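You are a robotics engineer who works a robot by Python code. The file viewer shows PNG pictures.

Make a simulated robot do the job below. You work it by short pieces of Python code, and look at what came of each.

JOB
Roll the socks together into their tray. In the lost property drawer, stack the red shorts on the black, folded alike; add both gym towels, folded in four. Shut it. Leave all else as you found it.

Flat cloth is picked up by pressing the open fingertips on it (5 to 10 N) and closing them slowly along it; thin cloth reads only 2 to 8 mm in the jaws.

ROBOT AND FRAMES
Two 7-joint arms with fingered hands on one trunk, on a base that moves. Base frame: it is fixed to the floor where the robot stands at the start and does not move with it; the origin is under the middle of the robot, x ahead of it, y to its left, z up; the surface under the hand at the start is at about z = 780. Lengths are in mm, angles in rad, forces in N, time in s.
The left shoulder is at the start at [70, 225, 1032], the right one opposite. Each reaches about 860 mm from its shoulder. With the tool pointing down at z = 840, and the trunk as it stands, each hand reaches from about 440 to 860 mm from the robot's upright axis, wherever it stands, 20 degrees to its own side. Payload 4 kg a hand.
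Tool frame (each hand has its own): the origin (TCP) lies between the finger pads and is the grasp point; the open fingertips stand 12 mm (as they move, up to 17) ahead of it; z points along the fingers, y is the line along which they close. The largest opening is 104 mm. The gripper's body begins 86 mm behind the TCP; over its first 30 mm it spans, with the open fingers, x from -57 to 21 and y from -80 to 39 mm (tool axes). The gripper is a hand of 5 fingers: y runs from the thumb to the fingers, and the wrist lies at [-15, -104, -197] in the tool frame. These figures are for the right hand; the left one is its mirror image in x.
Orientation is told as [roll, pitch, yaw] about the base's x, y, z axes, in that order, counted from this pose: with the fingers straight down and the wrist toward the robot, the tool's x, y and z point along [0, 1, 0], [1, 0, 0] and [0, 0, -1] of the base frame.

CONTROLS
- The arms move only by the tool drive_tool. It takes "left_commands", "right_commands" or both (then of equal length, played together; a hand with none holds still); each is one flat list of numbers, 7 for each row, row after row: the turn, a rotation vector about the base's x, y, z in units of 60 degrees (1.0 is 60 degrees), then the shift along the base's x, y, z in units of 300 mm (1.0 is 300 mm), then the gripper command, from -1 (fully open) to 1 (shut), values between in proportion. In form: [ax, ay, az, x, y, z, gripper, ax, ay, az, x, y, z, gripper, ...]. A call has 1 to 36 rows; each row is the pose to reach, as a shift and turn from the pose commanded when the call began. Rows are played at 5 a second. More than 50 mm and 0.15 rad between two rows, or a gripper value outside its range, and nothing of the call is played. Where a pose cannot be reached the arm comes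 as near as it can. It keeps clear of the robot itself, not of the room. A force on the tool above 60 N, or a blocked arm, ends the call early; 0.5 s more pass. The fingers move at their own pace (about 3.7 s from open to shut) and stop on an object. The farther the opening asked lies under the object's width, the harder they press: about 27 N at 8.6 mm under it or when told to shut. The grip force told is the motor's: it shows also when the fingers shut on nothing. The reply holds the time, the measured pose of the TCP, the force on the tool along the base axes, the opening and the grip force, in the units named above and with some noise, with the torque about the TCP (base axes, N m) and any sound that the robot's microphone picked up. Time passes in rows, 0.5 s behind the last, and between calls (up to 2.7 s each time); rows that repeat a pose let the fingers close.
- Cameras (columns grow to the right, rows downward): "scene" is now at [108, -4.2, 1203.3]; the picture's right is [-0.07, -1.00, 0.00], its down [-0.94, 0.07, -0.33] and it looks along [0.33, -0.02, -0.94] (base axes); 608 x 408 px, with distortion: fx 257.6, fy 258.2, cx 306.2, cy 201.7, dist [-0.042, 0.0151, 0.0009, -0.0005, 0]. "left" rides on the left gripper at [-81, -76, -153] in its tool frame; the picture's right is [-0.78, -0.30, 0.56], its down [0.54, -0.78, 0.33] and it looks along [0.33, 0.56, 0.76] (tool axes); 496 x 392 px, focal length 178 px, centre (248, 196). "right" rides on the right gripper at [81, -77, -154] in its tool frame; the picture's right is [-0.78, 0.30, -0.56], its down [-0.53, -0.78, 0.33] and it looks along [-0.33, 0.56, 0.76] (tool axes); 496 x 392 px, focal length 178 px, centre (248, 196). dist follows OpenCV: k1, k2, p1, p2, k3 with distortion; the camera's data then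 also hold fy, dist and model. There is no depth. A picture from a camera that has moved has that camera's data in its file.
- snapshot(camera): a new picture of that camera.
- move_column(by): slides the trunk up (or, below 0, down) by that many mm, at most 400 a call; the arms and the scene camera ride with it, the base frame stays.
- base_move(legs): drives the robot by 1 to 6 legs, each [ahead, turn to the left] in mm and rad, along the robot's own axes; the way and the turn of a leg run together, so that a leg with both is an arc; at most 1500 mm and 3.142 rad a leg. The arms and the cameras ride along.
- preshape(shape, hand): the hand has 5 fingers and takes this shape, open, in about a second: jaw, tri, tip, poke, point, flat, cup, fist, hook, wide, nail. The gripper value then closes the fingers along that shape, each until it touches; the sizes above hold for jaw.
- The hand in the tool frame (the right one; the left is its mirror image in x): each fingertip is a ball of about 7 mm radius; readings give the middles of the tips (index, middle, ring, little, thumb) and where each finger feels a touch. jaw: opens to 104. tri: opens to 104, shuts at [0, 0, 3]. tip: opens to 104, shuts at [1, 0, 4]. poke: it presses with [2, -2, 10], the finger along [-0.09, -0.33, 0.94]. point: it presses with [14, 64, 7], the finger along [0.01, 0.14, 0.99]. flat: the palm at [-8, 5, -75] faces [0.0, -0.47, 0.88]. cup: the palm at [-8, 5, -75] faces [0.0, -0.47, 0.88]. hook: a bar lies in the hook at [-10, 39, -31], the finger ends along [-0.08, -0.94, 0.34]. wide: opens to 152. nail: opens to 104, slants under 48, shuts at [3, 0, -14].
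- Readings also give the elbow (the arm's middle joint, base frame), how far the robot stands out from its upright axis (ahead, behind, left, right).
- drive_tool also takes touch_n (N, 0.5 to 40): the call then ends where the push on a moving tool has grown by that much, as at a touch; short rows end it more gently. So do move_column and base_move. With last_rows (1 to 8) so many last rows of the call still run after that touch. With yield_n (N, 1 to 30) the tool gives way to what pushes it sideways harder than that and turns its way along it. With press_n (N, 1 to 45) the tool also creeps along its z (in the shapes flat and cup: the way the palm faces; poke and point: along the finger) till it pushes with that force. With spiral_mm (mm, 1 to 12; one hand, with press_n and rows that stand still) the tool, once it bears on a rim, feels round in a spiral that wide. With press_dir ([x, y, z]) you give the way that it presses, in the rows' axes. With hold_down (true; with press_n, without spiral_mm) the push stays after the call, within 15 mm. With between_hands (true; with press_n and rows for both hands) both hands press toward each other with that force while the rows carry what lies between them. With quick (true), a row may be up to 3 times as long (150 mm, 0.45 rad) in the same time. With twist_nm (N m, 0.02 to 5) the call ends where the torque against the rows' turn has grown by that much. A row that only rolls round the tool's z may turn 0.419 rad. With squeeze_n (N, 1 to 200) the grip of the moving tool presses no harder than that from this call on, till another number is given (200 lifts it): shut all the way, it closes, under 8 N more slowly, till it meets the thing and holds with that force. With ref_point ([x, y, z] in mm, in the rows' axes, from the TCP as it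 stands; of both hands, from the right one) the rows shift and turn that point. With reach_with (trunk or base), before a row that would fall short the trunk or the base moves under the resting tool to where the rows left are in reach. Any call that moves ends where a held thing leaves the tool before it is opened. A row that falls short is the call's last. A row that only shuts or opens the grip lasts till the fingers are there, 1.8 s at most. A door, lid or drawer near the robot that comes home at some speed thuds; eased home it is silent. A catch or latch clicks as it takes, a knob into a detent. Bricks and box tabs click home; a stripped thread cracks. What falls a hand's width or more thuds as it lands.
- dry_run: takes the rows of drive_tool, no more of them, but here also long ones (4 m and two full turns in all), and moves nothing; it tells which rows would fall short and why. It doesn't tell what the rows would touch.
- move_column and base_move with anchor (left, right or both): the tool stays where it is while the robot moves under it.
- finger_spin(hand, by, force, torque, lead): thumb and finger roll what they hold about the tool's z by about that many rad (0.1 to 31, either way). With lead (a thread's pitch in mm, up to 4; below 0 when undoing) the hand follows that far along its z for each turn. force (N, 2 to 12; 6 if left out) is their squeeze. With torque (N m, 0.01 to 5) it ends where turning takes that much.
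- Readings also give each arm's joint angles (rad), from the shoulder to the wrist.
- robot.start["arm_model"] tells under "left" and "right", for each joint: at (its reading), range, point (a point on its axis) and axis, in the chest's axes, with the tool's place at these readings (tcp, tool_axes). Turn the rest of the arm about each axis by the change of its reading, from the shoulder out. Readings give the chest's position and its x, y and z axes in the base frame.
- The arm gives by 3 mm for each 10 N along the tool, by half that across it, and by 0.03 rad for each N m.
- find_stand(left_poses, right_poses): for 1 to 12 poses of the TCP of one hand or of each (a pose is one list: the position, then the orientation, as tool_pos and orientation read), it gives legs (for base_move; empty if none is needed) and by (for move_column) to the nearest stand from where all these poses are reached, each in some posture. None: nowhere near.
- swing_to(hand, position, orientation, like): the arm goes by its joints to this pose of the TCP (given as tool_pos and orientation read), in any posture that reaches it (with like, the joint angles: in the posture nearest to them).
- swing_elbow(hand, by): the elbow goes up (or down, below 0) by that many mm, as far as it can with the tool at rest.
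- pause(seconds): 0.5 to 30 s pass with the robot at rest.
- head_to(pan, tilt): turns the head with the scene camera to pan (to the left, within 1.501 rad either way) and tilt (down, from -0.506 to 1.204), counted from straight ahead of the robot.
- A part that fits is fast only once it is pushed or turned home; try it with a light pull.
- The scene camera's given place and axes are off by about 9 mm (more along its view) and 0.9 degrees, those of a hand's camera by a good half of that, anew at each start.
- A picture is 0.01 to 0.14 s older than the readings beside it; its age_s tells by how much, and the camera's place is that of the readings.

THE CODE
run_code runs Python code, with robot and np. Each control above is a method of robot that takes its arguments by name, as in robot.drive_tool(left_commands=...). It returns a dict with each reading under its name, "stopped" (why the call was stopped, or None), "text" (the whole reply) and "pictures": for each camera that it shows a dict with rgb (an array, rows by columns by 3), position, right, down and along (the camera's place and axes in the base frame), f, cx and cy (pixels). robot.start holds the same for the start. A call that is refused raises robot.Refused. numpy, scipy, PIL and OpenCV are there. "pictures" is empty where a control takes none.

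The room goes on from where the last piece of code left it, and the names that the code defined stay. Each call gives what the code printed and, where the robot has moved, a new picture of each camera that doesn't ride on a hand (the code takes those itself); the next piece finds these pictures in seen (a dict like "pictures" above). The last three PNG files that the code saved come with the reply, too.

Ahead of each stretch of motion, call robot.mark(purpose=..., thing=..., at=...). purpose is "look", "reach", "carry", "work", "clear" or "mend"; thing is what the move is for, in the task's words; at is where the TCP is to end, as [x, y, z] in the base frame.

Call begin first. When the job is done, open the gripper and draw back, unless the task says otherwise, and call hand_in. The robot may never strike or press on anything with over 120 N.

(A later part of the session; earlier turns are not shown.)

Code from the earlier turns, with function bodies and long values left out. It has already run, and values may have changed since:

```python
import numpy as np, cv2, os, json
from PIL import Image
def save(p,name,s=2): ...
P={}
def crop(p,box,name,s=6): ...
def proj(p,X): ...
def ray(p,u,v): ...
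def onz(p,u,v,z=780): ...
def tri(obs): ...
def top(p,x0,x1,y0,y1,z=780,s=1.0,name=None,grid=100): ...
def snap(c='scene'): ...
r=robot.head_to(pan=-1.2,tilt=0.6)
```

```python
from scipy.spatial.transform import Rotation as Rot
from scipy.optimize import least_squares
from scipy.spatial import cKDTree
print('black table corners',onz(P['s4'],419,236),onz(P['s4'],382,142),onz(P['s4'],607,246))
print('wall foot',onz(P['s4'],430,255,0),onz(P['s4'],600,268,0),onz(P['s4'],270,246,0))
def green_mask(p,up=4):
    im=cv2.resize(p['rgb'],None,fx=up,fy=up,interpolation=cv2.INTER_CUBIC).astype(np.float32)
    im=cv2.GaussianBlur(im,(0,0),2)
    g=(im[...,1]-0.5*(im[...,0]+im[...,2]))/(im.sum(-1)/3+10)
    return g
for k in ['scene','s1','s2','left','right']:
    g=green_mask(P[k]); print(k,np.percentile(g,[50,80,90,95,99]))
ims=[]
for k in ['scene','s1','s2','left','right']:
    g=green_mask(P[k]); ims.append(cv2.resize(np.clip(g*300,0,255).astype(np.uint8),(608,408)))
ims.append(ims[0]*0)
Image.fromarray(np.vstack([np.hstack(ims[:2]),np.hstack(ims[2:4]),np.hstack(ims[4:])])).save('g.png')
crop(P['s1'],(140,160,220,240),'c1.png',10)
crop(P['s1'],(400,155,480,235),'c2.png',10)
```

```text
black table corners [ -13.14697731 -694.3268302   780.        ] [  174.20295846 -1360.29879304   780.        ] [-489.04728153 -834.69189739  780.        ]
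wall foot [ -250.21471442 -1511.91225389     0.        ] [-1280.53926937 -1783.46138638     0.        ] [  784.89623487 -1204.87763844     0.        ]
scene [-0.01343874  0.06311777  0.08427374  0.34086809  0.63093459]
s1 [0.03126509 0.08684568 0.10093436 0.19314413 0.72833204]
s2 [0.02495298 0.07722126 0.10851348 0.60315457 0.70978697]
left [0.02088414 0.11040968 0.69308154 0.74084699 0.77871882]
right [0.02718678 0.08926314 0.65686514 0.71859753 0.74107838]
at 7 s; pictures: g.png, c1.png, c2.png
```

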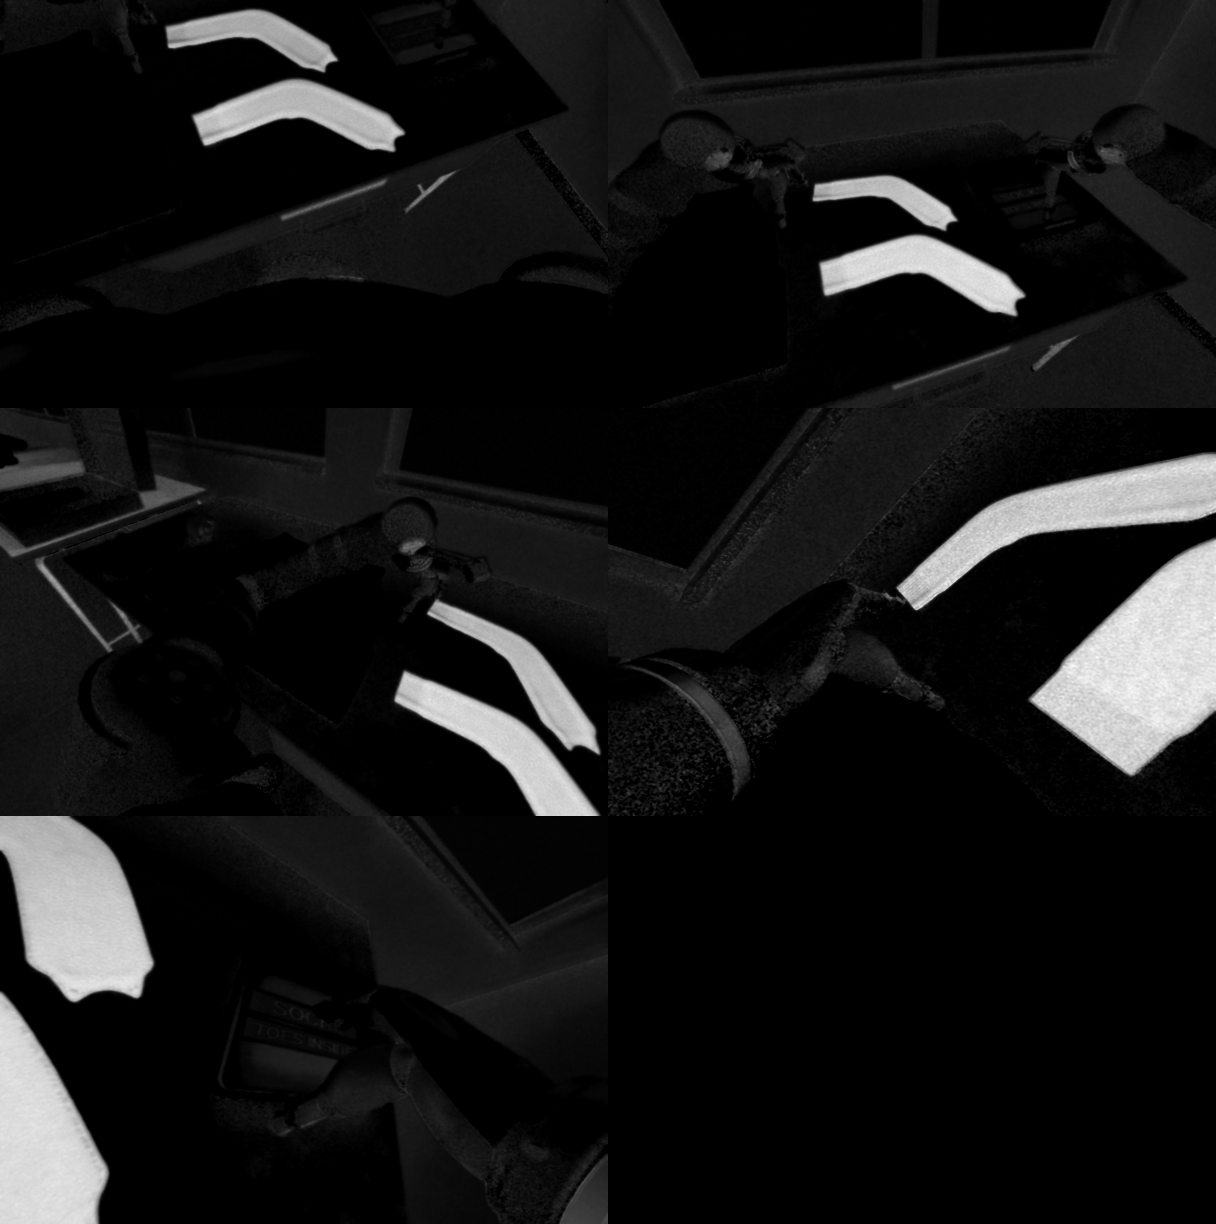

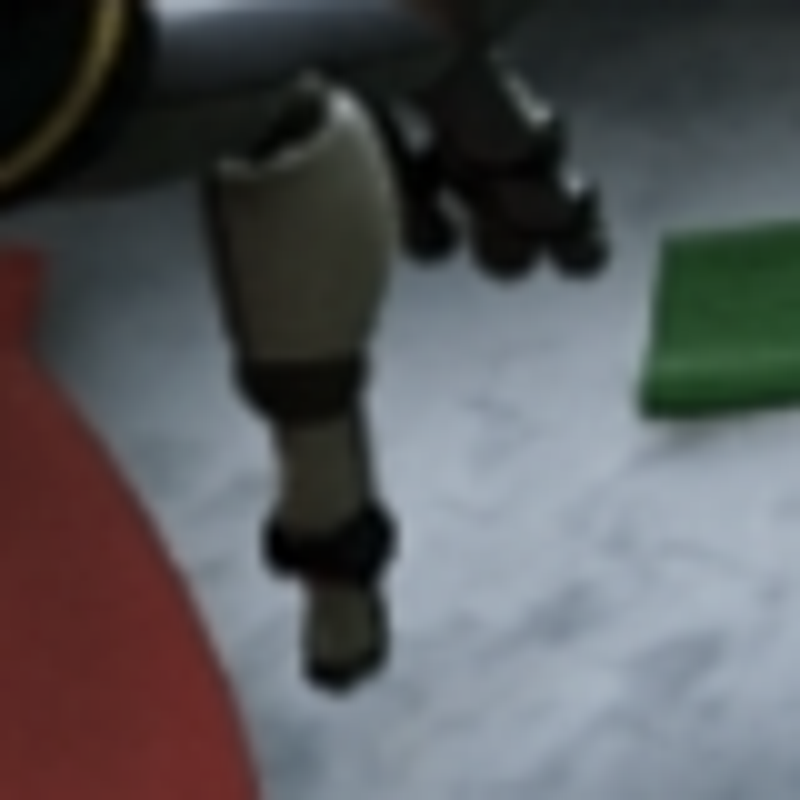

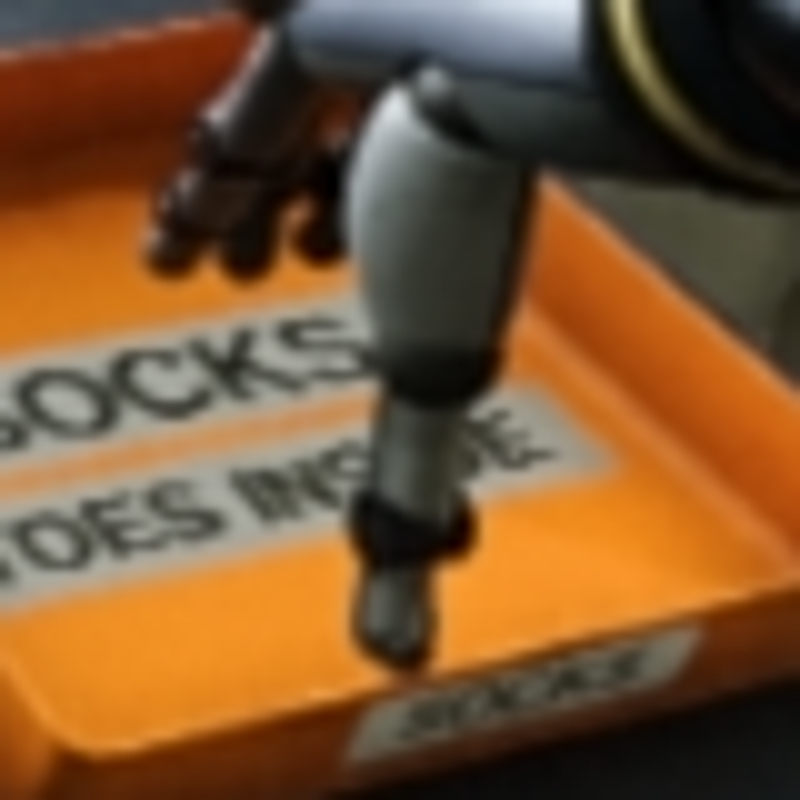

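```python
R0=np.array([[0,1,0],[1,0,0],[0,0,-1.]]).T
def Rof(o): return Rot.from_euler('xyz',o).as_matrix()@R0
def oof(R): return Rot.from_matrix(R@R0.T).as_euler('xyz')
CAL={'scene':np.zeros(6),'left':np.zeros(6),'right':np.zeros(6)}
def fix(p,c,cal=None):
    x=(cal or CAL)[c]; A=np.stack([p['right'],p['down'],p['along']],1).astype(float)
    U,_,Vt=np.linalg.svd(A); A=U@Vt
    q=dict(p); q['position']=np.array(p['position'])+A@x[:3]; B=A@Rot.from_rotvec(x[3:]).as_matrix()
    q['right'],q['down'],q['along']=B[:,0],B[:,1],B[:,2]; return q
def rays(p,uv):
    K=np.array([[p['f'],0,p['cx']],[0,p.get('fy',p['f']),p['cy']],[0,0,1]])
    d=np.array(p['dist'],float) if 'dist' in p else np.zeros(5)
    xy=cv2.undistortPoints(np.asarray(uv,float).reshape(-1,1,2),K,d)[:,0]
    return xy[:,:1]*p['right']+xy[:,1:]*p['down']+p['along']
def onzs(p,uv,z):
    r=rays(p,uv); o=np.array(p['position']); return o+r*((z-o[2])/r[:,2:])
def sock_cont(p):
    g=green_mask(p); m=(g>0.42).astype(np.uint8)
    cs,_=cv2.findContours(m,cv2.RETR_EXTERNAL,cv2.CHAIN_APPROX_NONE); out=[]
    for c in cs:
        if cv2.contourArea(c)<16*900: continue
        uv=(c[:,0]+0.5)/4-0.5; h,w=p['rgb'].shape[:2]
        uv=uv[(uv[:,0]>2)&(uv[:,0]<w-3)&(uv[:,1]>2)&(uv[:,1]<h-3)]
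        X=onzs(p,uv,783)
        if abs(X[:,1].mean())<350: out.append(uv)
    return np.vstack(out)
cam={'scene':'scene','s1':'scene','s2':'scene','s3':'scene','s4':'scene','left':'left','right':'right'}
C={k:sock_cont(P[k]) for k in ['scene','s1','s2','left','right']}
S=robot.start
def tipw(r,h,i): return np.array(r[h+'_tool_pos'])+Rof(r[h+'_orientation'])@np.array(r[h+'_fingertips'][i])
tips=[('s1','left',4,173.7,225.0),('s1','left',0,197.3,184.5),('s1','left',1,189.8,184.5),('s1','right',4,439.0,218.0),('s1','right',0,416.5,179.5),('s1','right',1,424.2,179.8),
      ('scene','left',4,137.5,70.5),('scene','right',4,438.5,44.0),('s2','left',4,400.5,211),('left','left',4,268.5,286),('right','right',4,226,300.5),('left','left',0,238,187.5),('right','right',0,258,187)]
pts=[[('scene',568,109.3),('s1',578.5,277.5),('s4',254,236)],[('s2',63,152),('s3',260.2,198.3)],[('s2',228,87.2),('s3',395.5,179.2)],[('s1',393,119.5),('right',301,100),('s4',14,220)],
     [('scene',177.5,203),('s1',176,361),('s2',338,312.5)],[('s2',144.3,181.3),('s3',306,242.3)],[('s2',286,125.5),('s3',449,233)],[('scene',89,32),('s1',143.5,185),('s2',383,161)]]
def res(x,verbose=False):
    cal={'scene':x[:6]*[1,1,1,.001,.001,.001],'left':x[6:12]*[1,1,1,.001,.001,.001],'right':x[12:18]*[1,1,1,.001,.001,.001]}; h=x[18]
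    Q={k:fix(P[k],cam[k],cal) for k in cam}; out=[]
    ref=onzs(Q['scene'],C['scene'],h+3)[:,:2]; T=cKDTree(ref)
    for k in ['s1','s2','left','right']:
        X=onzs(Q[k],C[k][::12],h+3)[:,:2]; d,i=T.query(X); out.append(d/6)
        if verbose: print(k,np.mean(d))
    for k,hh,i,u,v in tips:
        e=proj(Q[k],tipw(S,hh,i))-[u,v]; out.append(e/1.0)
        if verbose: print(k,hh,i,e.round(1))
    for j,g in enumerate(pts):
        z=h+(0 if j<4 else 4)
        Xs=np.array([onz(Q[k],u,v,z) for k,u,v in g]); m=Xs.mean(0)
        for k,u,v in g: out.append((proj(Q[k],m)-[u,v])/0.8)
        if verbose: print(j,Xs.round(0).tolist())
    out.append(x[:18]/np.array([5,5,8,9,9,9]+[3,3,4,5,5,5]*2)); out.append([(h-780)/5])
    if verbose: return cal,h
    return np.concatenate([np.ravel(o) for o in out])
sol=least_squares(res,np.r_[np.zeros(18),780],loss='soft_l1',diff_step=None,x_scale=3)
print(sol.x.round(1)); cal,h=res(sol.x,True); CAL.update(cal)
```

```text
[-6.300e+00 -3.900e+00  1.690e+01  4.600e+00 -6.900e+00 -7.500e+00
  2.500e+00 -2.900e+00 -1.190e+01  2.000e-01  9.000e-01  1.080e+01
 -9.000e-01 -5.200e+00  9.100e+00  1.000e-01  2.100e+00 -1.400e+00
  7.758e+02]
s1 0.735752445206933
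s2 1.0997444504967702
left 2.498717759257836
right 1.9369634099636113
s1 left 4 [ 0.7 -1.1]
s1 left 0 [-0.   0.2]
s1 left 1 [0.5 0.6]
s1 right 4 [-0.1 -0.4]
s1 right 0 [0.4 0.6]
s1 right 1 [-0.7  0.4]
scene left 4 [ 0.2 -1.6]
scene right 4 [-0.3  0.3]
s2 left 4 [0.7 0.3]
left left 4 [-1.8  0.1]
right right 4 [ 0.5 -0.3]
left left 0 [-0.4  1.7]
right right 0 [-0.1  2.4]
0 [[430.0, -547.0, 776.0], [430.0, -544.0, 776.0], [425.0, -543.0, 776.0]]
1 [[-87.0, 1181.0, 776.0], [-88.0, 1193.0, 776.0]]
2 [[626.0, 1403.0, 776.0], [624.0, 1404.0, 776.0]]
3 [[1140.0, -336.0, 776.0], [1132.0, -332.0, 776.0], [1137.0, -331.0, 776.0]]
4 [[277.0, 213.0, 780.0], [277.0, 211.0, 780.0], [279.0, 211.0, 780.0]]
5 [[97.0, 826.0, 780.0], [98.0, 828.0, 780.0]]
6 [[613.0, 859.0, 780.0], [607.0, 854.0, 780.0]]
7 [[713.0, 468.0, 780.0], [711.0, 469.0, 780.0], [717.0, 475.0, 780.0]]
at 7 s; pictures: none, as the robot has not moved
```

```python
Q={k:fix(P[k],cam[k]) for k in cam}
def snap(c='scene'):
    return fix(robot.snapshot(camera=c)['pictures'][c],c)
top(Q['s1'],300,850,-480,350,z=779,s=1.6,name='t1.png',grid=50)
crop(P['right'],(0,60,160,220),'c1.png',6); crop(P['left'],(320,200,496,376),'c2.png',5)
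AM=S['arm_model']
def fk(h,q,full=False):
    m=AM[h]; R=np.eye(3); t=np.zeros(3); pts=[]; axs=[]
    for i in range(7):
        a=np.array(m['axis'][i]); p=np.array(m['point'][i])
        pts.append(R@p+t); axs.append(R@a)
        Ri=Rot.from_rotvec(a/np.linalg.norm(a)*(q[i]-m['at'][i])).as_matrix()
        t=t+R@(p-Ri@p); R=R@Ri
    pos=R@np.array(m['tcp'])+t; Rt=R@np.array(m['tool_axes']).T
    return (pos,Rt,np.array(pts),np.array(axs)) if full else (pos,Rt)
def ik(h,pos,R,q0,it=60,marg=0.05):
    q=np.array(q0,float); lo,hi=np.array(AM[h]['range']).T
    for _ in range(it):
        p,Rt,pts,axs=fk(h,q,True)
        e=np.r_[(pos-p)/300,Rot.from_matrix(R@Rt.T).as_rotvec()]
        if np.linalg.norm(e)<1e-3: break
        J=np.vstack([np.cross(axs,p-pts).T/300,axs.T]); w=np.ones(7)
        for _2 in range(3):
            Jw=J*w; dq=Jw.T@np.linalg.solve(Jw@Jw.T+0.003*np.eye(6),e)
            bad=((q+dq>hi-marg)&(q>=hi-marg-1e-6))|((q+dq<lo+marg)&(q<=lo+marg+1e-6))
            if not (bad&(w>0)).any(): break
            w[bad]=0
        q=np.clip(q+dq*min(1,0.4/max(1e-9,abs(dq).max())),lo+marg,hi-marg)
    return q,np.linalg.norm(e[:3])*300,np.linalg.norm(e[3:])
print(fk('left',AM['left']['at'],True))
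r=robot.dry_run(right_commands=[0,0,0,(370-558)/300,(-170+246)/300,(790-878)/300,0]); print(r['text'])
r=robot.dry_run(left_commands=[0,0,0,(415-535)/300,(160-255)/300,(790-878)/300,0]); print(r['text']); print(r.keys())
```

```text
(array([ 535.3,  255.1, -152.6]), array([[-1.1e-03,  1.0e+00, -3.0e-04],
       [ 1.0e+00,  1.1e-03,  6.0e-04],
       [ 6.0e-04, -3.0e-04, -1.0e+00]]), array([[ 6.980e+01,  1.550e+02,  1.000e-01],
       [ 6.980e+01,  2.250e+02,  1.000e-01],
       [ 1.215e+02,  2.996e+02, -3.950e+01],
       [ 2.589e+02,  4.665e+02, -1.234e+02],
       [ 3.255e+02,  4.104e+02, -7.180e+01],
       [ 4.309e+02,  2.699e+02,  4.470e+01],
       [ 4.640e+02,  2.700e+02,  8.000e-01]]), array([[ 0.    , -1.    ,  0.    ],
       [ 0.6075,  0.    ,  0.7943],
       [-0.5222, -0.7535,  0.3994],
       [ 0.1695, -0.5507, -0.8173],
       [-0.5001,  0.6665, -0.5528],
       [-0.5372, -0.7395, -0.4056],
       [-0.6015, -0.0012,  0.7988]]))
right hand would fall short: row 1 (row 1: joint 4 at its end (1 is at the shoulder); short by 45.0 mm and 0.0 rad; the last pose is in reach with the trunk moved by 100.0 mm; with reach_with the robot looks for a place from which the rows are in reach)
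right fingertips at the last pose, as now bent (base frame): [[428.0, -164.0, 787.0], [429.0, -181.0, 786.0], [429.0, -198.0, 790.0], [427.0, -213.0, 809.0], [311.0, -170.0, 789.0]]
every row is in reach
left fingertips at the last pose, as now bent (base frame): [[473.0, 154.0, 788.0], [474.0, 171.0, 787.0], [475.0, 188.0, 791.0], [472.0, 203.0, 810.0], [356.0, 160.0, 789.0]]
dict_keys(['stopped', 'text', 'every row is in reach', 'left fingertips at the last pose, as now bent (base frame)', 'pictures'])
at 7 s; pictures: scene, t1.png, c1.png, c2.png
```

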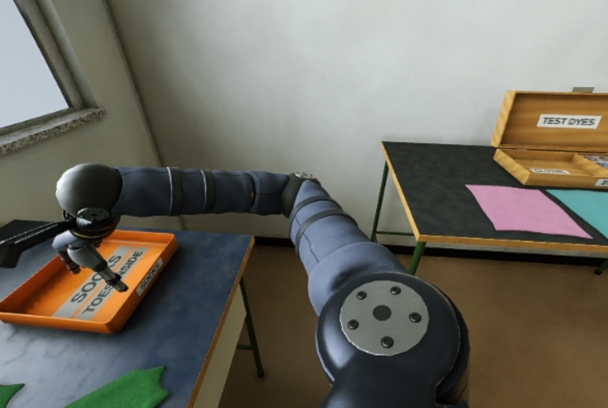

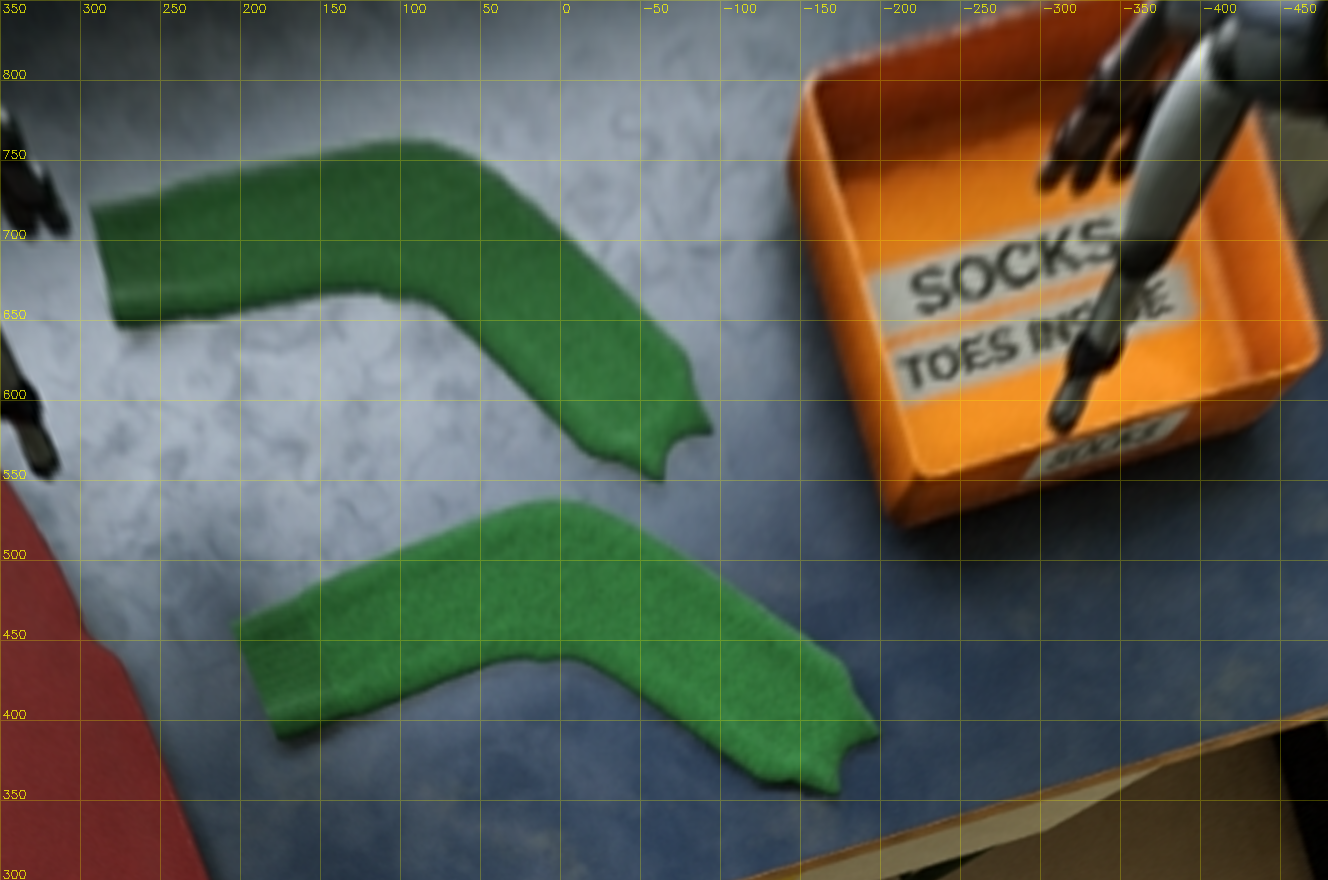

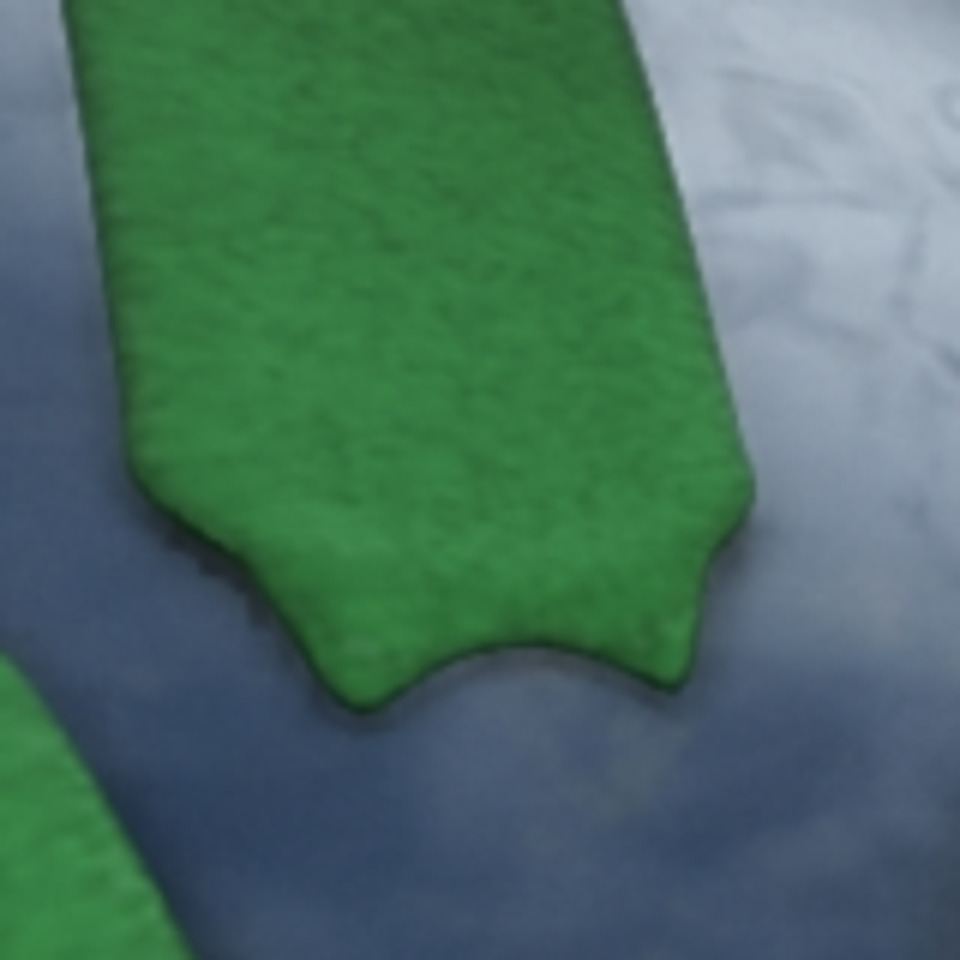

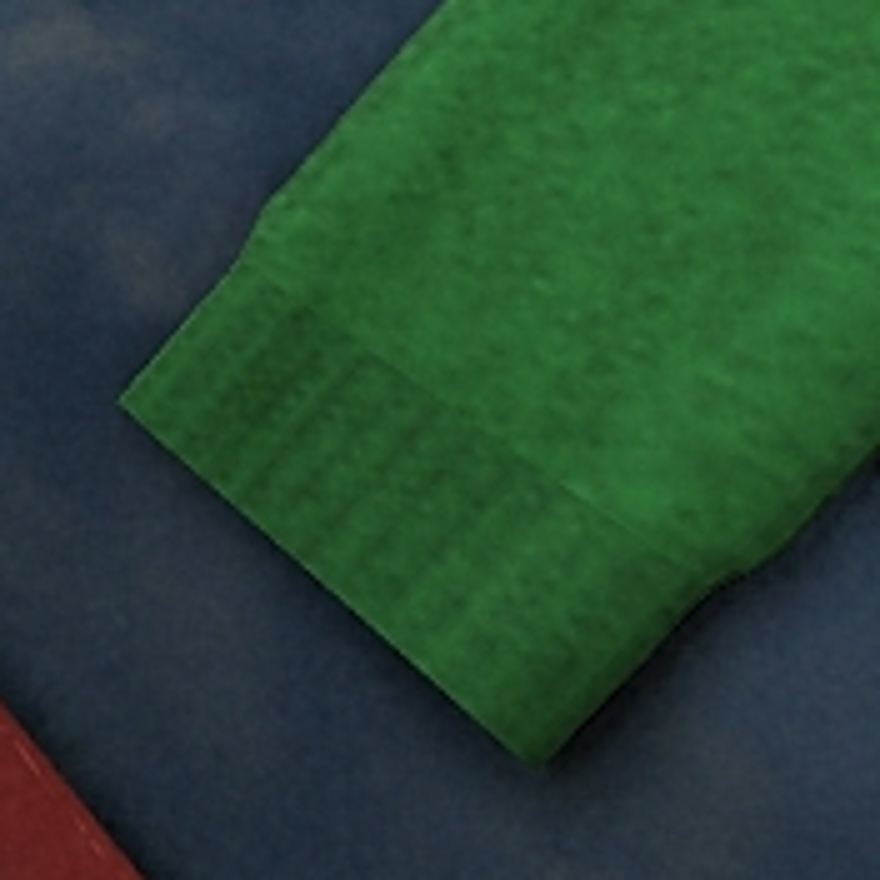

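```python
def chest(base=(0,0,0),zc=1031.8):
    return np.array([base[0],base[1],zc]),Rot.from_euler('z',base[2]).as_matrix()
def ikw(h,pos,R,q0,base=(0,0,0),zc=1031.8,**k):
    c,Rc=chest(base,zc); return ik(h,Rc.T@(np.array(pos,float)-c),Rc.T@R,q0,**k)
def sweep(h,pos,psi,base,zc,q0=None):
    q0=AM[h]['at'] if q0 is None else q0
    q=np.array(q0)
    for f in (0.33,0.66,1): q,e,a=ikw(h,pos,Rof([0,0,psi*f]),q,base,zc)
    if e>2 or a>0.02: return None
    out=[]
    for sg in (-1,1):
        qq=q.copy(); last=0
        for t in range(10,121,10):
            q2,e,a=ikw(h,pos,Rof([0,sg*np.radians(t),psi]),qq,base,zc)
            pts=fk(h,q2,True)[2]
            if e>2 or a>0.02 or pts[3,2]+zc<830: break
            qq=q2; last=sg*t
        out.append(last)
    return out
A=[((390,-155,810),58),((450,-60,820),58),((490,5,820),85),((460,90,825),109),((430,170,825),109)]
B=[((587,-55,810),48),((660,25,820),48),((715,85,820),75),((700,180,825),99),((685,265,825),99)]
for nm,L in (('A',A),('B',B)):
  for bx,zc in [(0,1032),(0,1132),(0,1232),(-120,1032),(-120,1132),(-120,1232)]:
    print(nm,bx,zc,[sweep('right',p,np.radians(ps),(bx,0,0),zc) for p,ps in L])
```

```text
A 0 1032 [[-50, 100], [-80, 90], [-40, 70], [-40, 60], [-40, 30]]
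A 0 1132 [[-120, 100], [-120, 80], [-100, 70], [-90, 60], [-90, 30]]
A 0 1232 [[-100, 100], [-100, 80], [-80, 60], [-60, 50], [-60, 30]]
A -120 1032 [[-50, 90], [-50, 60], [-50, 40], [-60, 40], [-70, 20]]
A -120 1132 [[-80, 90], [-70, 60], [-70, 40], [-30, 30], [-40, 10]]
A -120 1232 [[-90, 70], [-80, 50], [-40, 30], [-10, 20], None]
B 0 1032 [[-60, 50], [-80, 20], None, None, None]
B 0 1132 [[-100, 50], [-90, 20], None, None, None]
B 0 1232 [[-80, 40], [-70, 10], None, None, None]
B -120 1032 [[-40, 20], None, None, None, None]
B -120 1132 [[-80, 10], None, None, None, None]
B -120 1232 [[-50, 0], None, None, None, None]
at 7 s; pictures: none, as the robot has not moved
```

```python
from scipy.interpolate import PchipInterpolator
from scipy.spatial.transform import RotationSpline, Slerp
ST={'r':S}; GR={'left':104.,'right':104.}; WMAX={'left':104.,'right':104.}
rad=np.radians
def upd(r):
    if 'left_tool_pos' in r: ST['r']=r
    return r
def pose(h): r=ST['r']; return np.array(r[h+'_tool_pos'],float),Rof(r[h+'_orientation'])
def show(r=None,hands=('left','right'),tips=False):
    r=r or ST['r']
    print('t',r['time_s'],'stopped:',r['stopped'],'| base',r['robot x, y, heading'],'chest z',r['chest position'][2])
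    for h in hands:
        print(' ',h,r[h+'_tool_pos'],np.degrees(r[h+'_orientation']).round(1),'F',r[h+'_force'],'w',r[h+'_grip_width'],'gf',r[h+'_grip_force'],'elb',r[h+'_elbow'])
        if tips: print('    tips',r[h+'_fingertips'],'q',r[h+'_joint angles'])
    known=set(S.keys())
    for k in r:
        if k not in known: print('  *',k,r[k])
def asR(o):
    o=np.asarray(o,float); return o if o.shape==(3,3) else Rof(rad(o))
def plan(L=None,R=None,step=36,astep=0.12,nmin=2,ease=True,hold=0,start=None):
    # waypoints: (pos, orientation in degrees or matrix or None, opening mm or None)
    W={h:w for h,w in (('left',L),('right',R)) if w}; K=len(next(iter(W.values())))
    D={}
    for h,w in W.items():
        p0,Rc=start[h][:2] if start else pose(h); ps=[p0]; Rs=[Rc]; gs=[start[h][2] if start else GR[h]]
        for p,o,g in w:
            ps.append(ps[-1] if p is None else np.array(p,float)); Rs.append(Rs[-1] if o is None else asR(o)); gs.append(gs[-1] if g is None else g)
        D[h]=(np.array(ps),Rot.from_matrix(np.array(Rs)),np.array(gs,float))
    seg=np.zeros(K)
    for h,(ps,Rs,gs) in D.items():
        seg=np.maximum(seg,np.linalg.norm(np.diff(ps,axis=0),axis=1)/step)
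        seg=np.maximum(seg,(Rs[1:]*Rs[:-1].inv()).magnitude()/astep)
        seg=np.maximum(seg,abs(np.diff(gs))/8)
    seg=np.maximum(seg,0.3); t=np.r_[0,np.cumsum(seg)]; n=max(nmin,int(np.ceil(t[-1]+(1.5 if ease else 0))))
    while True:
        if ease and n>=4:
            v=np.ones(n); v[0]=v[-1]=0.45; v[1]=v[-2]=0.85
        else: v=np.ones(n)
        s=np.minimum(np.cumsum(v)/v.sum()*t[-1],t[-1]); out={}; ok=True
        for h,(ps,Rs,gs) in D.items():
            p=PchipInterpolator(t,ps)(s); Rr=Slerp(t,Rs)(s); g=np.interp(s,t,gs)
            pp=np.vstack([ps[0],p]); RR=Rot.concatenate([Rs[0],Rr])
            if np.linalg.norm(np.diff(pp,axis=0),axis=1).max()>48 or (RR[1:]*RR[:-1].inv()).magnitude().max()>0.143: ok=False
            out[h]=[(p[i],Rr[i].as_matrix(),g[i]) for i in range(n)]+[(p[-1],Rr[-1].as_matrix(),g[-1])]*hold
        if ok: return out
        n+=1
def rows(h,seq,ref=None):
    p0,Rc=ref or pose(h); o=[]
    for p,R,g in seq:
        o+=list(Rot.from_matrix(R@Rc.T).as_rotvec()/(np.pi/3))+list((p-p0)/300)+[float(np.clip(1-2*g/WMAX[h],-1,1))]
    return [float(x) for x in o]
def dry(pl):
    n=len(next(iter(pl.values()))); idx=np.unique(np.linspace(0,n-1,min(n,36)).round().astype(int))
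    r=robot.dry_run(**{h+'_commands':rows(h,[s[i] for i in idx]) for h,s in pl.items()})
    tx=[l for l in r['text'].split('\n') if 'fingertips' not in l]; ok='every row is in reach' in r['text'] and 'fall short' not in r['text']
    return ok,n,tx
def play(pl,**kw):
    n=len(next(iter(pl.values()))); nc=int(np.ceil(n/36)); i=0
    for c in range(nc):
        j=int(round(n*(c+1)/nc))
        r=upd(robot.drive_tool(**{h+'_commands':rows(h,s[i:j]) for h,s in pl.items()},**kw))
        for h,s in pl.items(): GR[h]=s[j-1][2]
        i=j
        if r['stopped']: break
    return r
def go(L=None,R=None,step=36,astep=0.12,nmin=2,ease=True,hold=0,check=True,**kw):
    pl=plan(L,R,step,astep,nmin,ease,hold)
    if check:
        ok,n,tx=dry(pl)
        if not ok: raise RuntimeError(str(tx))
    return play(pl,**kw)
def hv(deg): return np.array([np.cos(rad(deg)),np.sin(rad(deg)),0])
cuffB=np.array([682,285,0.]); toeB=np.array([572,-72,0.])
pL=cuffB+hv(-80.6)*42; pR=toeB+hv(47.7)*48
robot.mark(purpose="reach", thing="far sock", at=[float(pR[0]),float(pR[1]),815.])
upd(robot.head_to(pan=0.05,tilt=0.9))
upd(robot.move_column(by=90))
r=go(L=[(pL+[0,0,818],(0,0,-80.6),42)],R=[(pR+[0,0,818],(0,0,47.7),42)])
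show(tips=True)
P['l']=snap('left');P['r']=snap('right'); save(np.hstack([P['l']['rgb'],P['r']['rgb']]),'h.png',1.5)
```

```text
t 14.0 stopped: None | base [2.2, 2.1, -0.004] chest z 1121.1
  left [688.6, 243.7, 818.7] [  0.   -0.2 -80.8] F [-0.2, -1.7, 0.6] w 42.3 gf 0.0 elb [379.0, 312.0, 1043.0]
    tips [[-5.8, 27.7, 4.5], [11.2, 28.0, 3.6], [27.1, 29.3, -0.6], [42.1, 31.2, -11.9], [0.2, -28.1, 3.0]] q [1.276, 0.305, -0.712, 0.339, 1.414, -1.487, -1.529]
  right [603.5, -35.8, 818.9] [-0.1  0.  47.7] F [-1.1, -0.9, 1.7] w 42.0 gf 0.0 elb [344.0, -360.0, 996.0]
    tips [[6.3, 27.8, 4.0], [-10.8, 28.6, 4.2], [-27.9, 28.8, 0.4], [-43.3, 31.2, -11.9], [-0.4, -27.9, 3.3]] q [1.119, 0.478, -1.22, 1.499, 1.093, -1.019, 0.113]
  * left joints allow a turn about the tool's z of [0.0, -3.142]
  * right joints allow a turn about the tool's z of [2.793, -1.396]
at 14 s; pictures: scene, h.png
```

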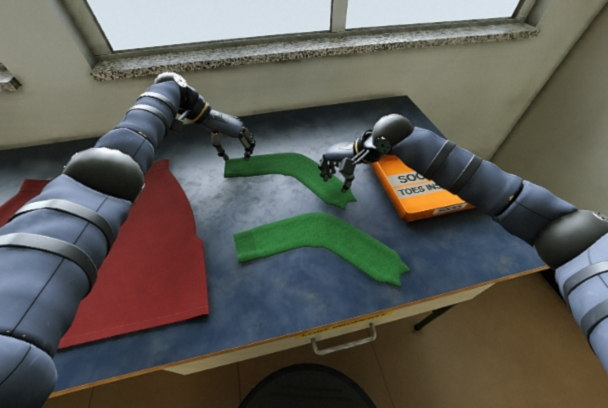

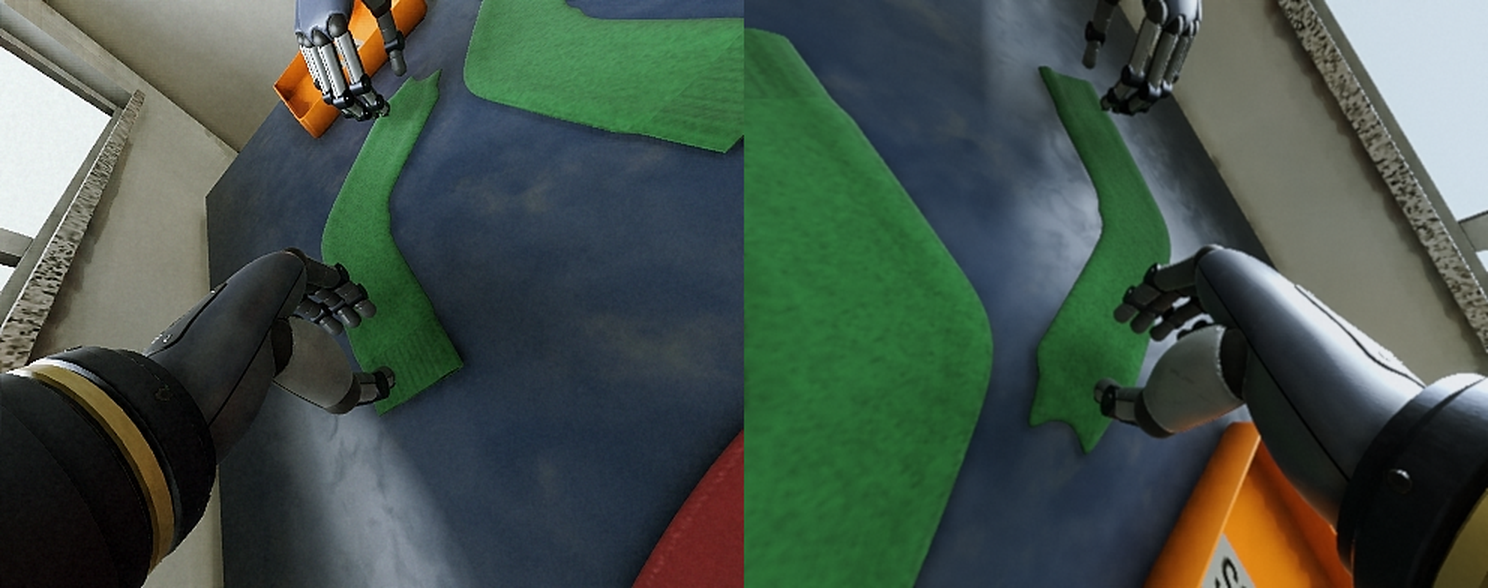

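```python
def still(h,n,g=None,dp=(0,0,0)):
    p,R=pose(h); g0=GR[h]; g1=g0 if g is None else g
    return [(p+np.array(dp,float)*(i+1)/n,R,g0+(g1-g0)*(i+1)/n) for i in range(n)]
def cat(a,n): return a+[a[-1]]*n
r=play({h:cat(still(h,3,dp=(0,0,-15)),7) for h in ('left','right')},press_n=6); show(tips=True)
```

```text
t 15.5 stopped: None | base [2.2, 2.1, -0.004] chest z 1121.1
  left [687.7, 243.0, 793.4] [  0.2  -0.2 -80.7] F [0.2, -2.3, 5.2] w 41.5 gf 0.1 elb [385.0, 295.0, 1048.0]
    tips [[-5.8, 27.7, 4.5], [11.2, 28.0, 3.6], [27.1, 29.3, -0.6], [42.1, 31.2, -11.9], [-0.3, -29.2, 2.8]] q [1.293, 0.251, -0.705, 0.178, 1.405, -1.442, -1.635]
  right [603.5, -36.7, 804.2] [-0.1 -0.1 47.6] F [-0.6, 0.4, 2.0] w 42.0 gf 0.1 elb [342.0, -359.0, 989.0]
    tips [[6.3, 27.8, 4.0], [-10.8, 28.6, 4.2], [-27.9, 28.8, 0.4], [-43.3, 31.2, -11.9], [-0.3, -28.9, 2.7]] q [1.094, 0.475, -1.225, 1.482, 1.077, -0.993, 0.105]
  * left_mean force [0.25, -2.76, 2.27]
  * left hand out of reach, approached as far as the arm can row 6 (row 6: the arm is stretched; short by 0.0 mm and 0.0 rad)
  * right_mean force [-0.95, 0.55, 2.18]
  * left joints allow a turn about the tool's z of [0.0, 0.0]
  * right joints allow a turn about the tool's z of [2.618, -1.396]
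at 16 s; pictures: scene
```

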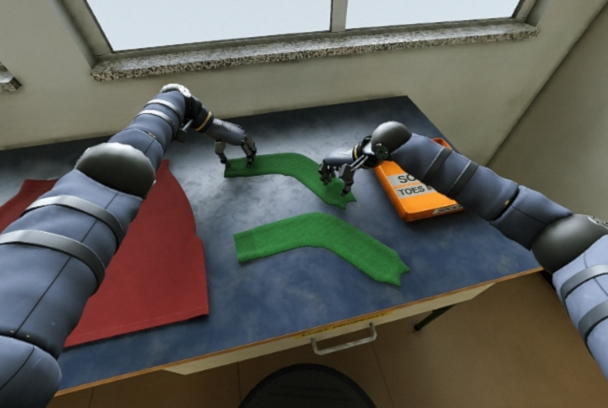

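```python
print(r['text'][-900:])
r=upd(robot.move_column(by=-35,anchor='both')); show()
r=play({'right':still('right',6)},press_n=6); show(tips=True)
P['l']=snap('left');P['r']=snap('right'); save(np.hstack([P['l']['rgb'][150:330,150:350],P['r']['rgb'][150:330,150:350]]),'h.png',3)
```

```text
d; short by 0.0 mm and 0.0 rad)
right_tool_pos: [603.5, -36.7, 804.2]
right_orientation: [-0.002, -0.002, 0.831]
right_force: [-0.6, 0.4, 2.0]
right_mean force: [-0.95, 0.55, 2.18]
right_moment: [-0.33, 0.06, 0.09]
right_grip_width: 42.0
right_grip_force: 0.1
right_shape: jaw
right_fingertips: [[6.3, 27.8, 4.0], [-10.8, 28.6, 4.2], [-27.9, 28.8, 0.4], [-43.3, 31.2, -11.9], [-0.3, -28.9, 2.7]]
right_joint angles: [1.094, 0.475, -1.225, 1.482, 1.077, -0.993, 0.105]
right_elbow: [342.0, -359.0, 989.0]
left joints allow a turn about the tool's z of: [0.0, 0.0]
right joints allow a turn about the tool's z of: [2.618, -1.396]
trunk travel left (down, up): [-617.0, 323.0]
robot x, y, heading: [2.2, 2.1, -0.004]
stands out: [750.0, 270.0, 410.0, 440.0]
chest position: [-0.3, -0.1, 1121.1]
chest axes: [[1.0, 0.0, 0.0003], [0.0, 1.0, 0.0001], [-0.0003, -0.0001, 1.0]]
head pan, tilt: [0.049, 0.899]
t 17.6 stopped: None | base [2.2, 2.1, -0.004] chest z 1103.8
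  left [688.9, 242.9, 793.4] [  0.2  -0.3 -80.7] F [-0.2, -3.2, 5.1] w 42.6 gf 0.0 elb [381.0, 306.0, 1027.0]
  right [603.4, -37.0, 804.7] [-0.1 -0.1 47.6] F [1.1, -0.6, 1.4] w 42.0 gf 0.1 elb [345.0, -361.0, 980.0]
  * left hand out of reach, approached as far as the arm can row 1
t 19.3 stopped: None | base [2.2, 2.1, -0.004] chest z 1103.8
  left [688.9, 242.7, 793.3] [  0.2  -0.4 -80.7] F [-0.1, -3.2, 4.3] w 43.2 gf 0.0 elb [381.0, 306.0, 1027.0]
    tips [[-6.1, 27.6, 3.6], [11.2, 28.0, 3.6], [27.1, 29.3, -0.6], [42.1, 31.2, -11.9], [-0.1, -30.1, 2.9]] q [1.281, 0.286, -0.702, 0.284, 1.407, -1.471, -1.566]
  right [603.1, -36.7, 796.9] [-0.1 -0.1 47.6] F [0.3, -0.8, 1.3] w 42.0 gf 0.0 elb [343.0, -360.0, 976.0]
    tips [[6.3, 27.8, 4.0], [-10.8, 28.6, 4.2], [-27.9, 28.8, 0.4], [-43.3, 31.2, -11.9], [-0.3, -28.9, 2.7]] q [1.11, 0.478, -1.222, 1.496, 1.087, -1.011, 0.113]
  * left_mean force [0.12, -3.32, 4.9]
  * right_mean force [0.69, -0.51, 1.58]
  * right joints allow a turn about the tool's z of [2.793, -1.396]
at 19 s; pictures: scene, h.png
```

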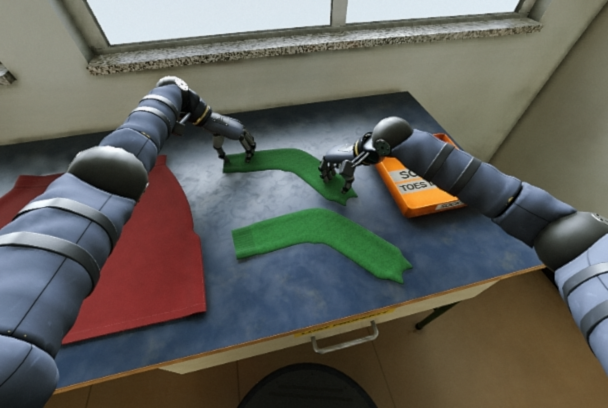

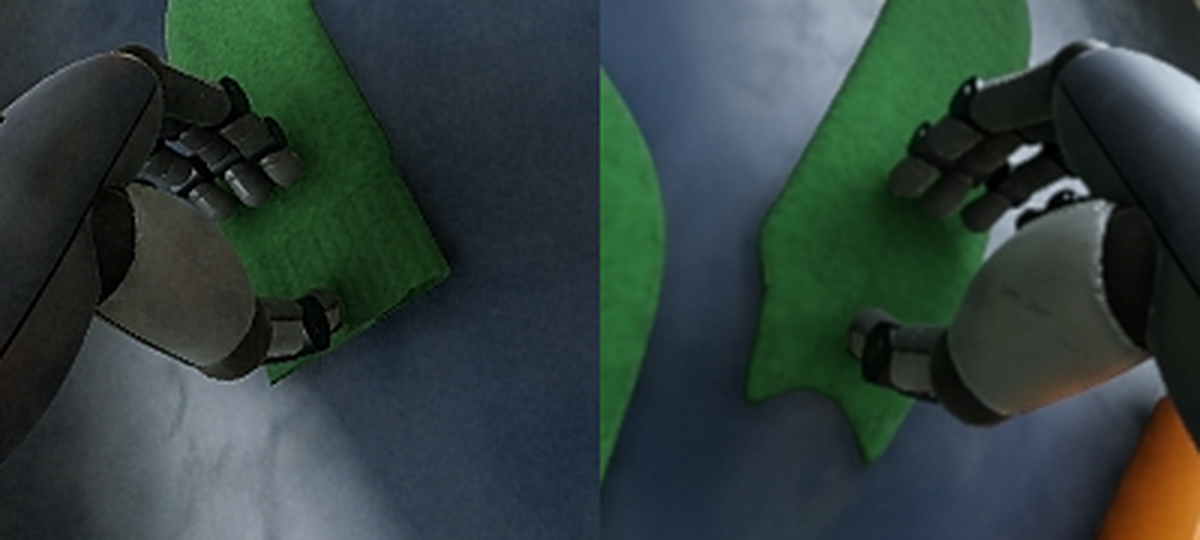

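```python
r=play({'right':cat(still('right',2,dp=(0,0,-4.5)),2)},press_n=6); show(hands=['right'])
r=play({'left':cat(still('left',10,0,hv(-80.6)*19),2),'right':cat(still('right',10,0,hv(47.7)*19),2)},press_n=6); show(tips=True)
def hands(s=3,box=(130,330,150,350),name='h.png'):
    P['l']=snap('left');P['r']=snap('right'); a,b,c,d=box
    save(np.hstack([P['l']['rgb'][a:b,c:d],P['r']['rgb'][a:b,496-d:496-c]]),name,s)
hands()
```

```text
t 20.6 stopped: None | base [2.2, 2.1, -0.004] chest z 1103.9
  right [603.9, -36.2, 792.8] [-0.1 -0.3 47.6] F [-0.4, -2.0, 6.3] w 42.0 gf 0.0 elb [343.0, -359.0, 974.1]
  * left_mean force [0.27, -3.14, 3.91]
  * right_mean force [-0.2, -2.13, 5.77]
  * right joints allow a turn about the tool's z of [2.618, -1.396]
t 24.0 stopped: stopped in row 12 (right hand): the held thing left the tool; the commanded pose is now the measured one | base [2.2, 2.1, -0.004] chest z 1103.8
  left [691.6, 224.5, 793.5] [  0.1  -0.3 -80.7] F [-0.4, -1.5, 2.5] w 8.7 gf 26.5 elb [384.0, 296.0, 1027.0]
    tips [[-5.0, 13.6, 4.1], [11.2, 10.0, 1.3], [26.7, 8.0, 0.2], [42.8, 9.3, -11.7], [-2.6, -0.3, -1.6]] q [1.285, 0.255, -0.702, 0.279, 1.395, -1.456, -1.545]
  right [616.7, -21.3, 793.1] [-0.1 -0.3 47.6] F [-1.6, -0.7, 6.0] w 0.0 gf 0.1 elb [351.0, -341.0, 975.0]
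    tips [[6.9, 5.8, 4.1], [-10.8, 5.2, 3.3], [-27.2, -0.5, 1.0], [-42.1, 2.3, -12.2], [-0.6, 4.4, 0.3]] q [1.119, 0.415, -1.223, 1.408, 1.086, -0.997, 0.086]
  * left_mean force [-0.16, 0.01, 6.08]
  * right_mean force [-0.17, -0.73, 4.88]
  * left joints allow a turn about the tool's z of [0.0, -2.967]
  * right joints allow a turn about the tool's z of [2.443, -1.222]
  * stopped in row 12 (right hand) the held thing left the tool; the commanded pose is now the measured one
at 24 s; pictures: scene, h.png
```

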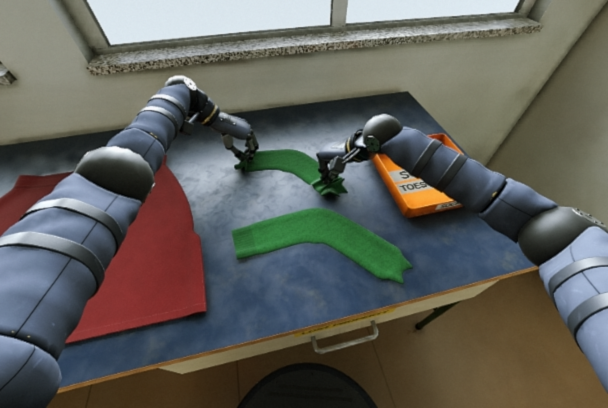

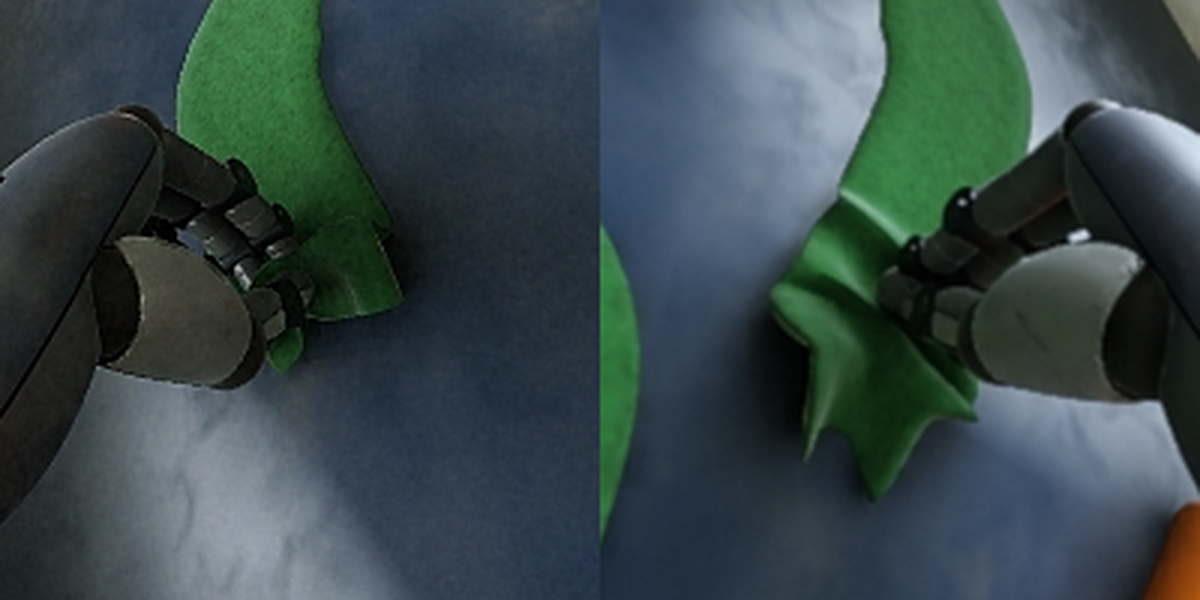

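```python
P['s']=snap(); crop(P['s'],(215,120,375,230),'c1.png',7)
crop(P['r'],(180,170,330,330),'c2.png',6)
crop(P['l'],(180,170,330,330),'c3.png',6)
print([k for k in r.keys()])
```

```text
['stopped', 'text', 'time_s', 'left_tool_pos', 'left_orientation', 'left_force', 'left_mean force', 'left_moment', 'left_grip_width', 'left_grip_force', 'left_shape', 'left_fingertips', 'left_joint angles', 'left_elbow', 'right_tool_pos', 'right_orientation', 'right_force', 'right_mean force', 'right_moment', 'right_grip_width', 'right_grip_force', 'right_shape', 'right_fingertips', 'right_joint angles', 'right_elbow', "left joints allow a turn about the tool's z of", "right joints allow a turn about the tool's z of", 'trunk travel left (down, up)', 'robot x, y, heading', 'stands out', 'chest position', 'chest axes', 'head pan, tilt', 'stopped in row 12 (right hand)', 'pictures']
at 24 s; pictures: c1.png, c2.png, c3.png
```

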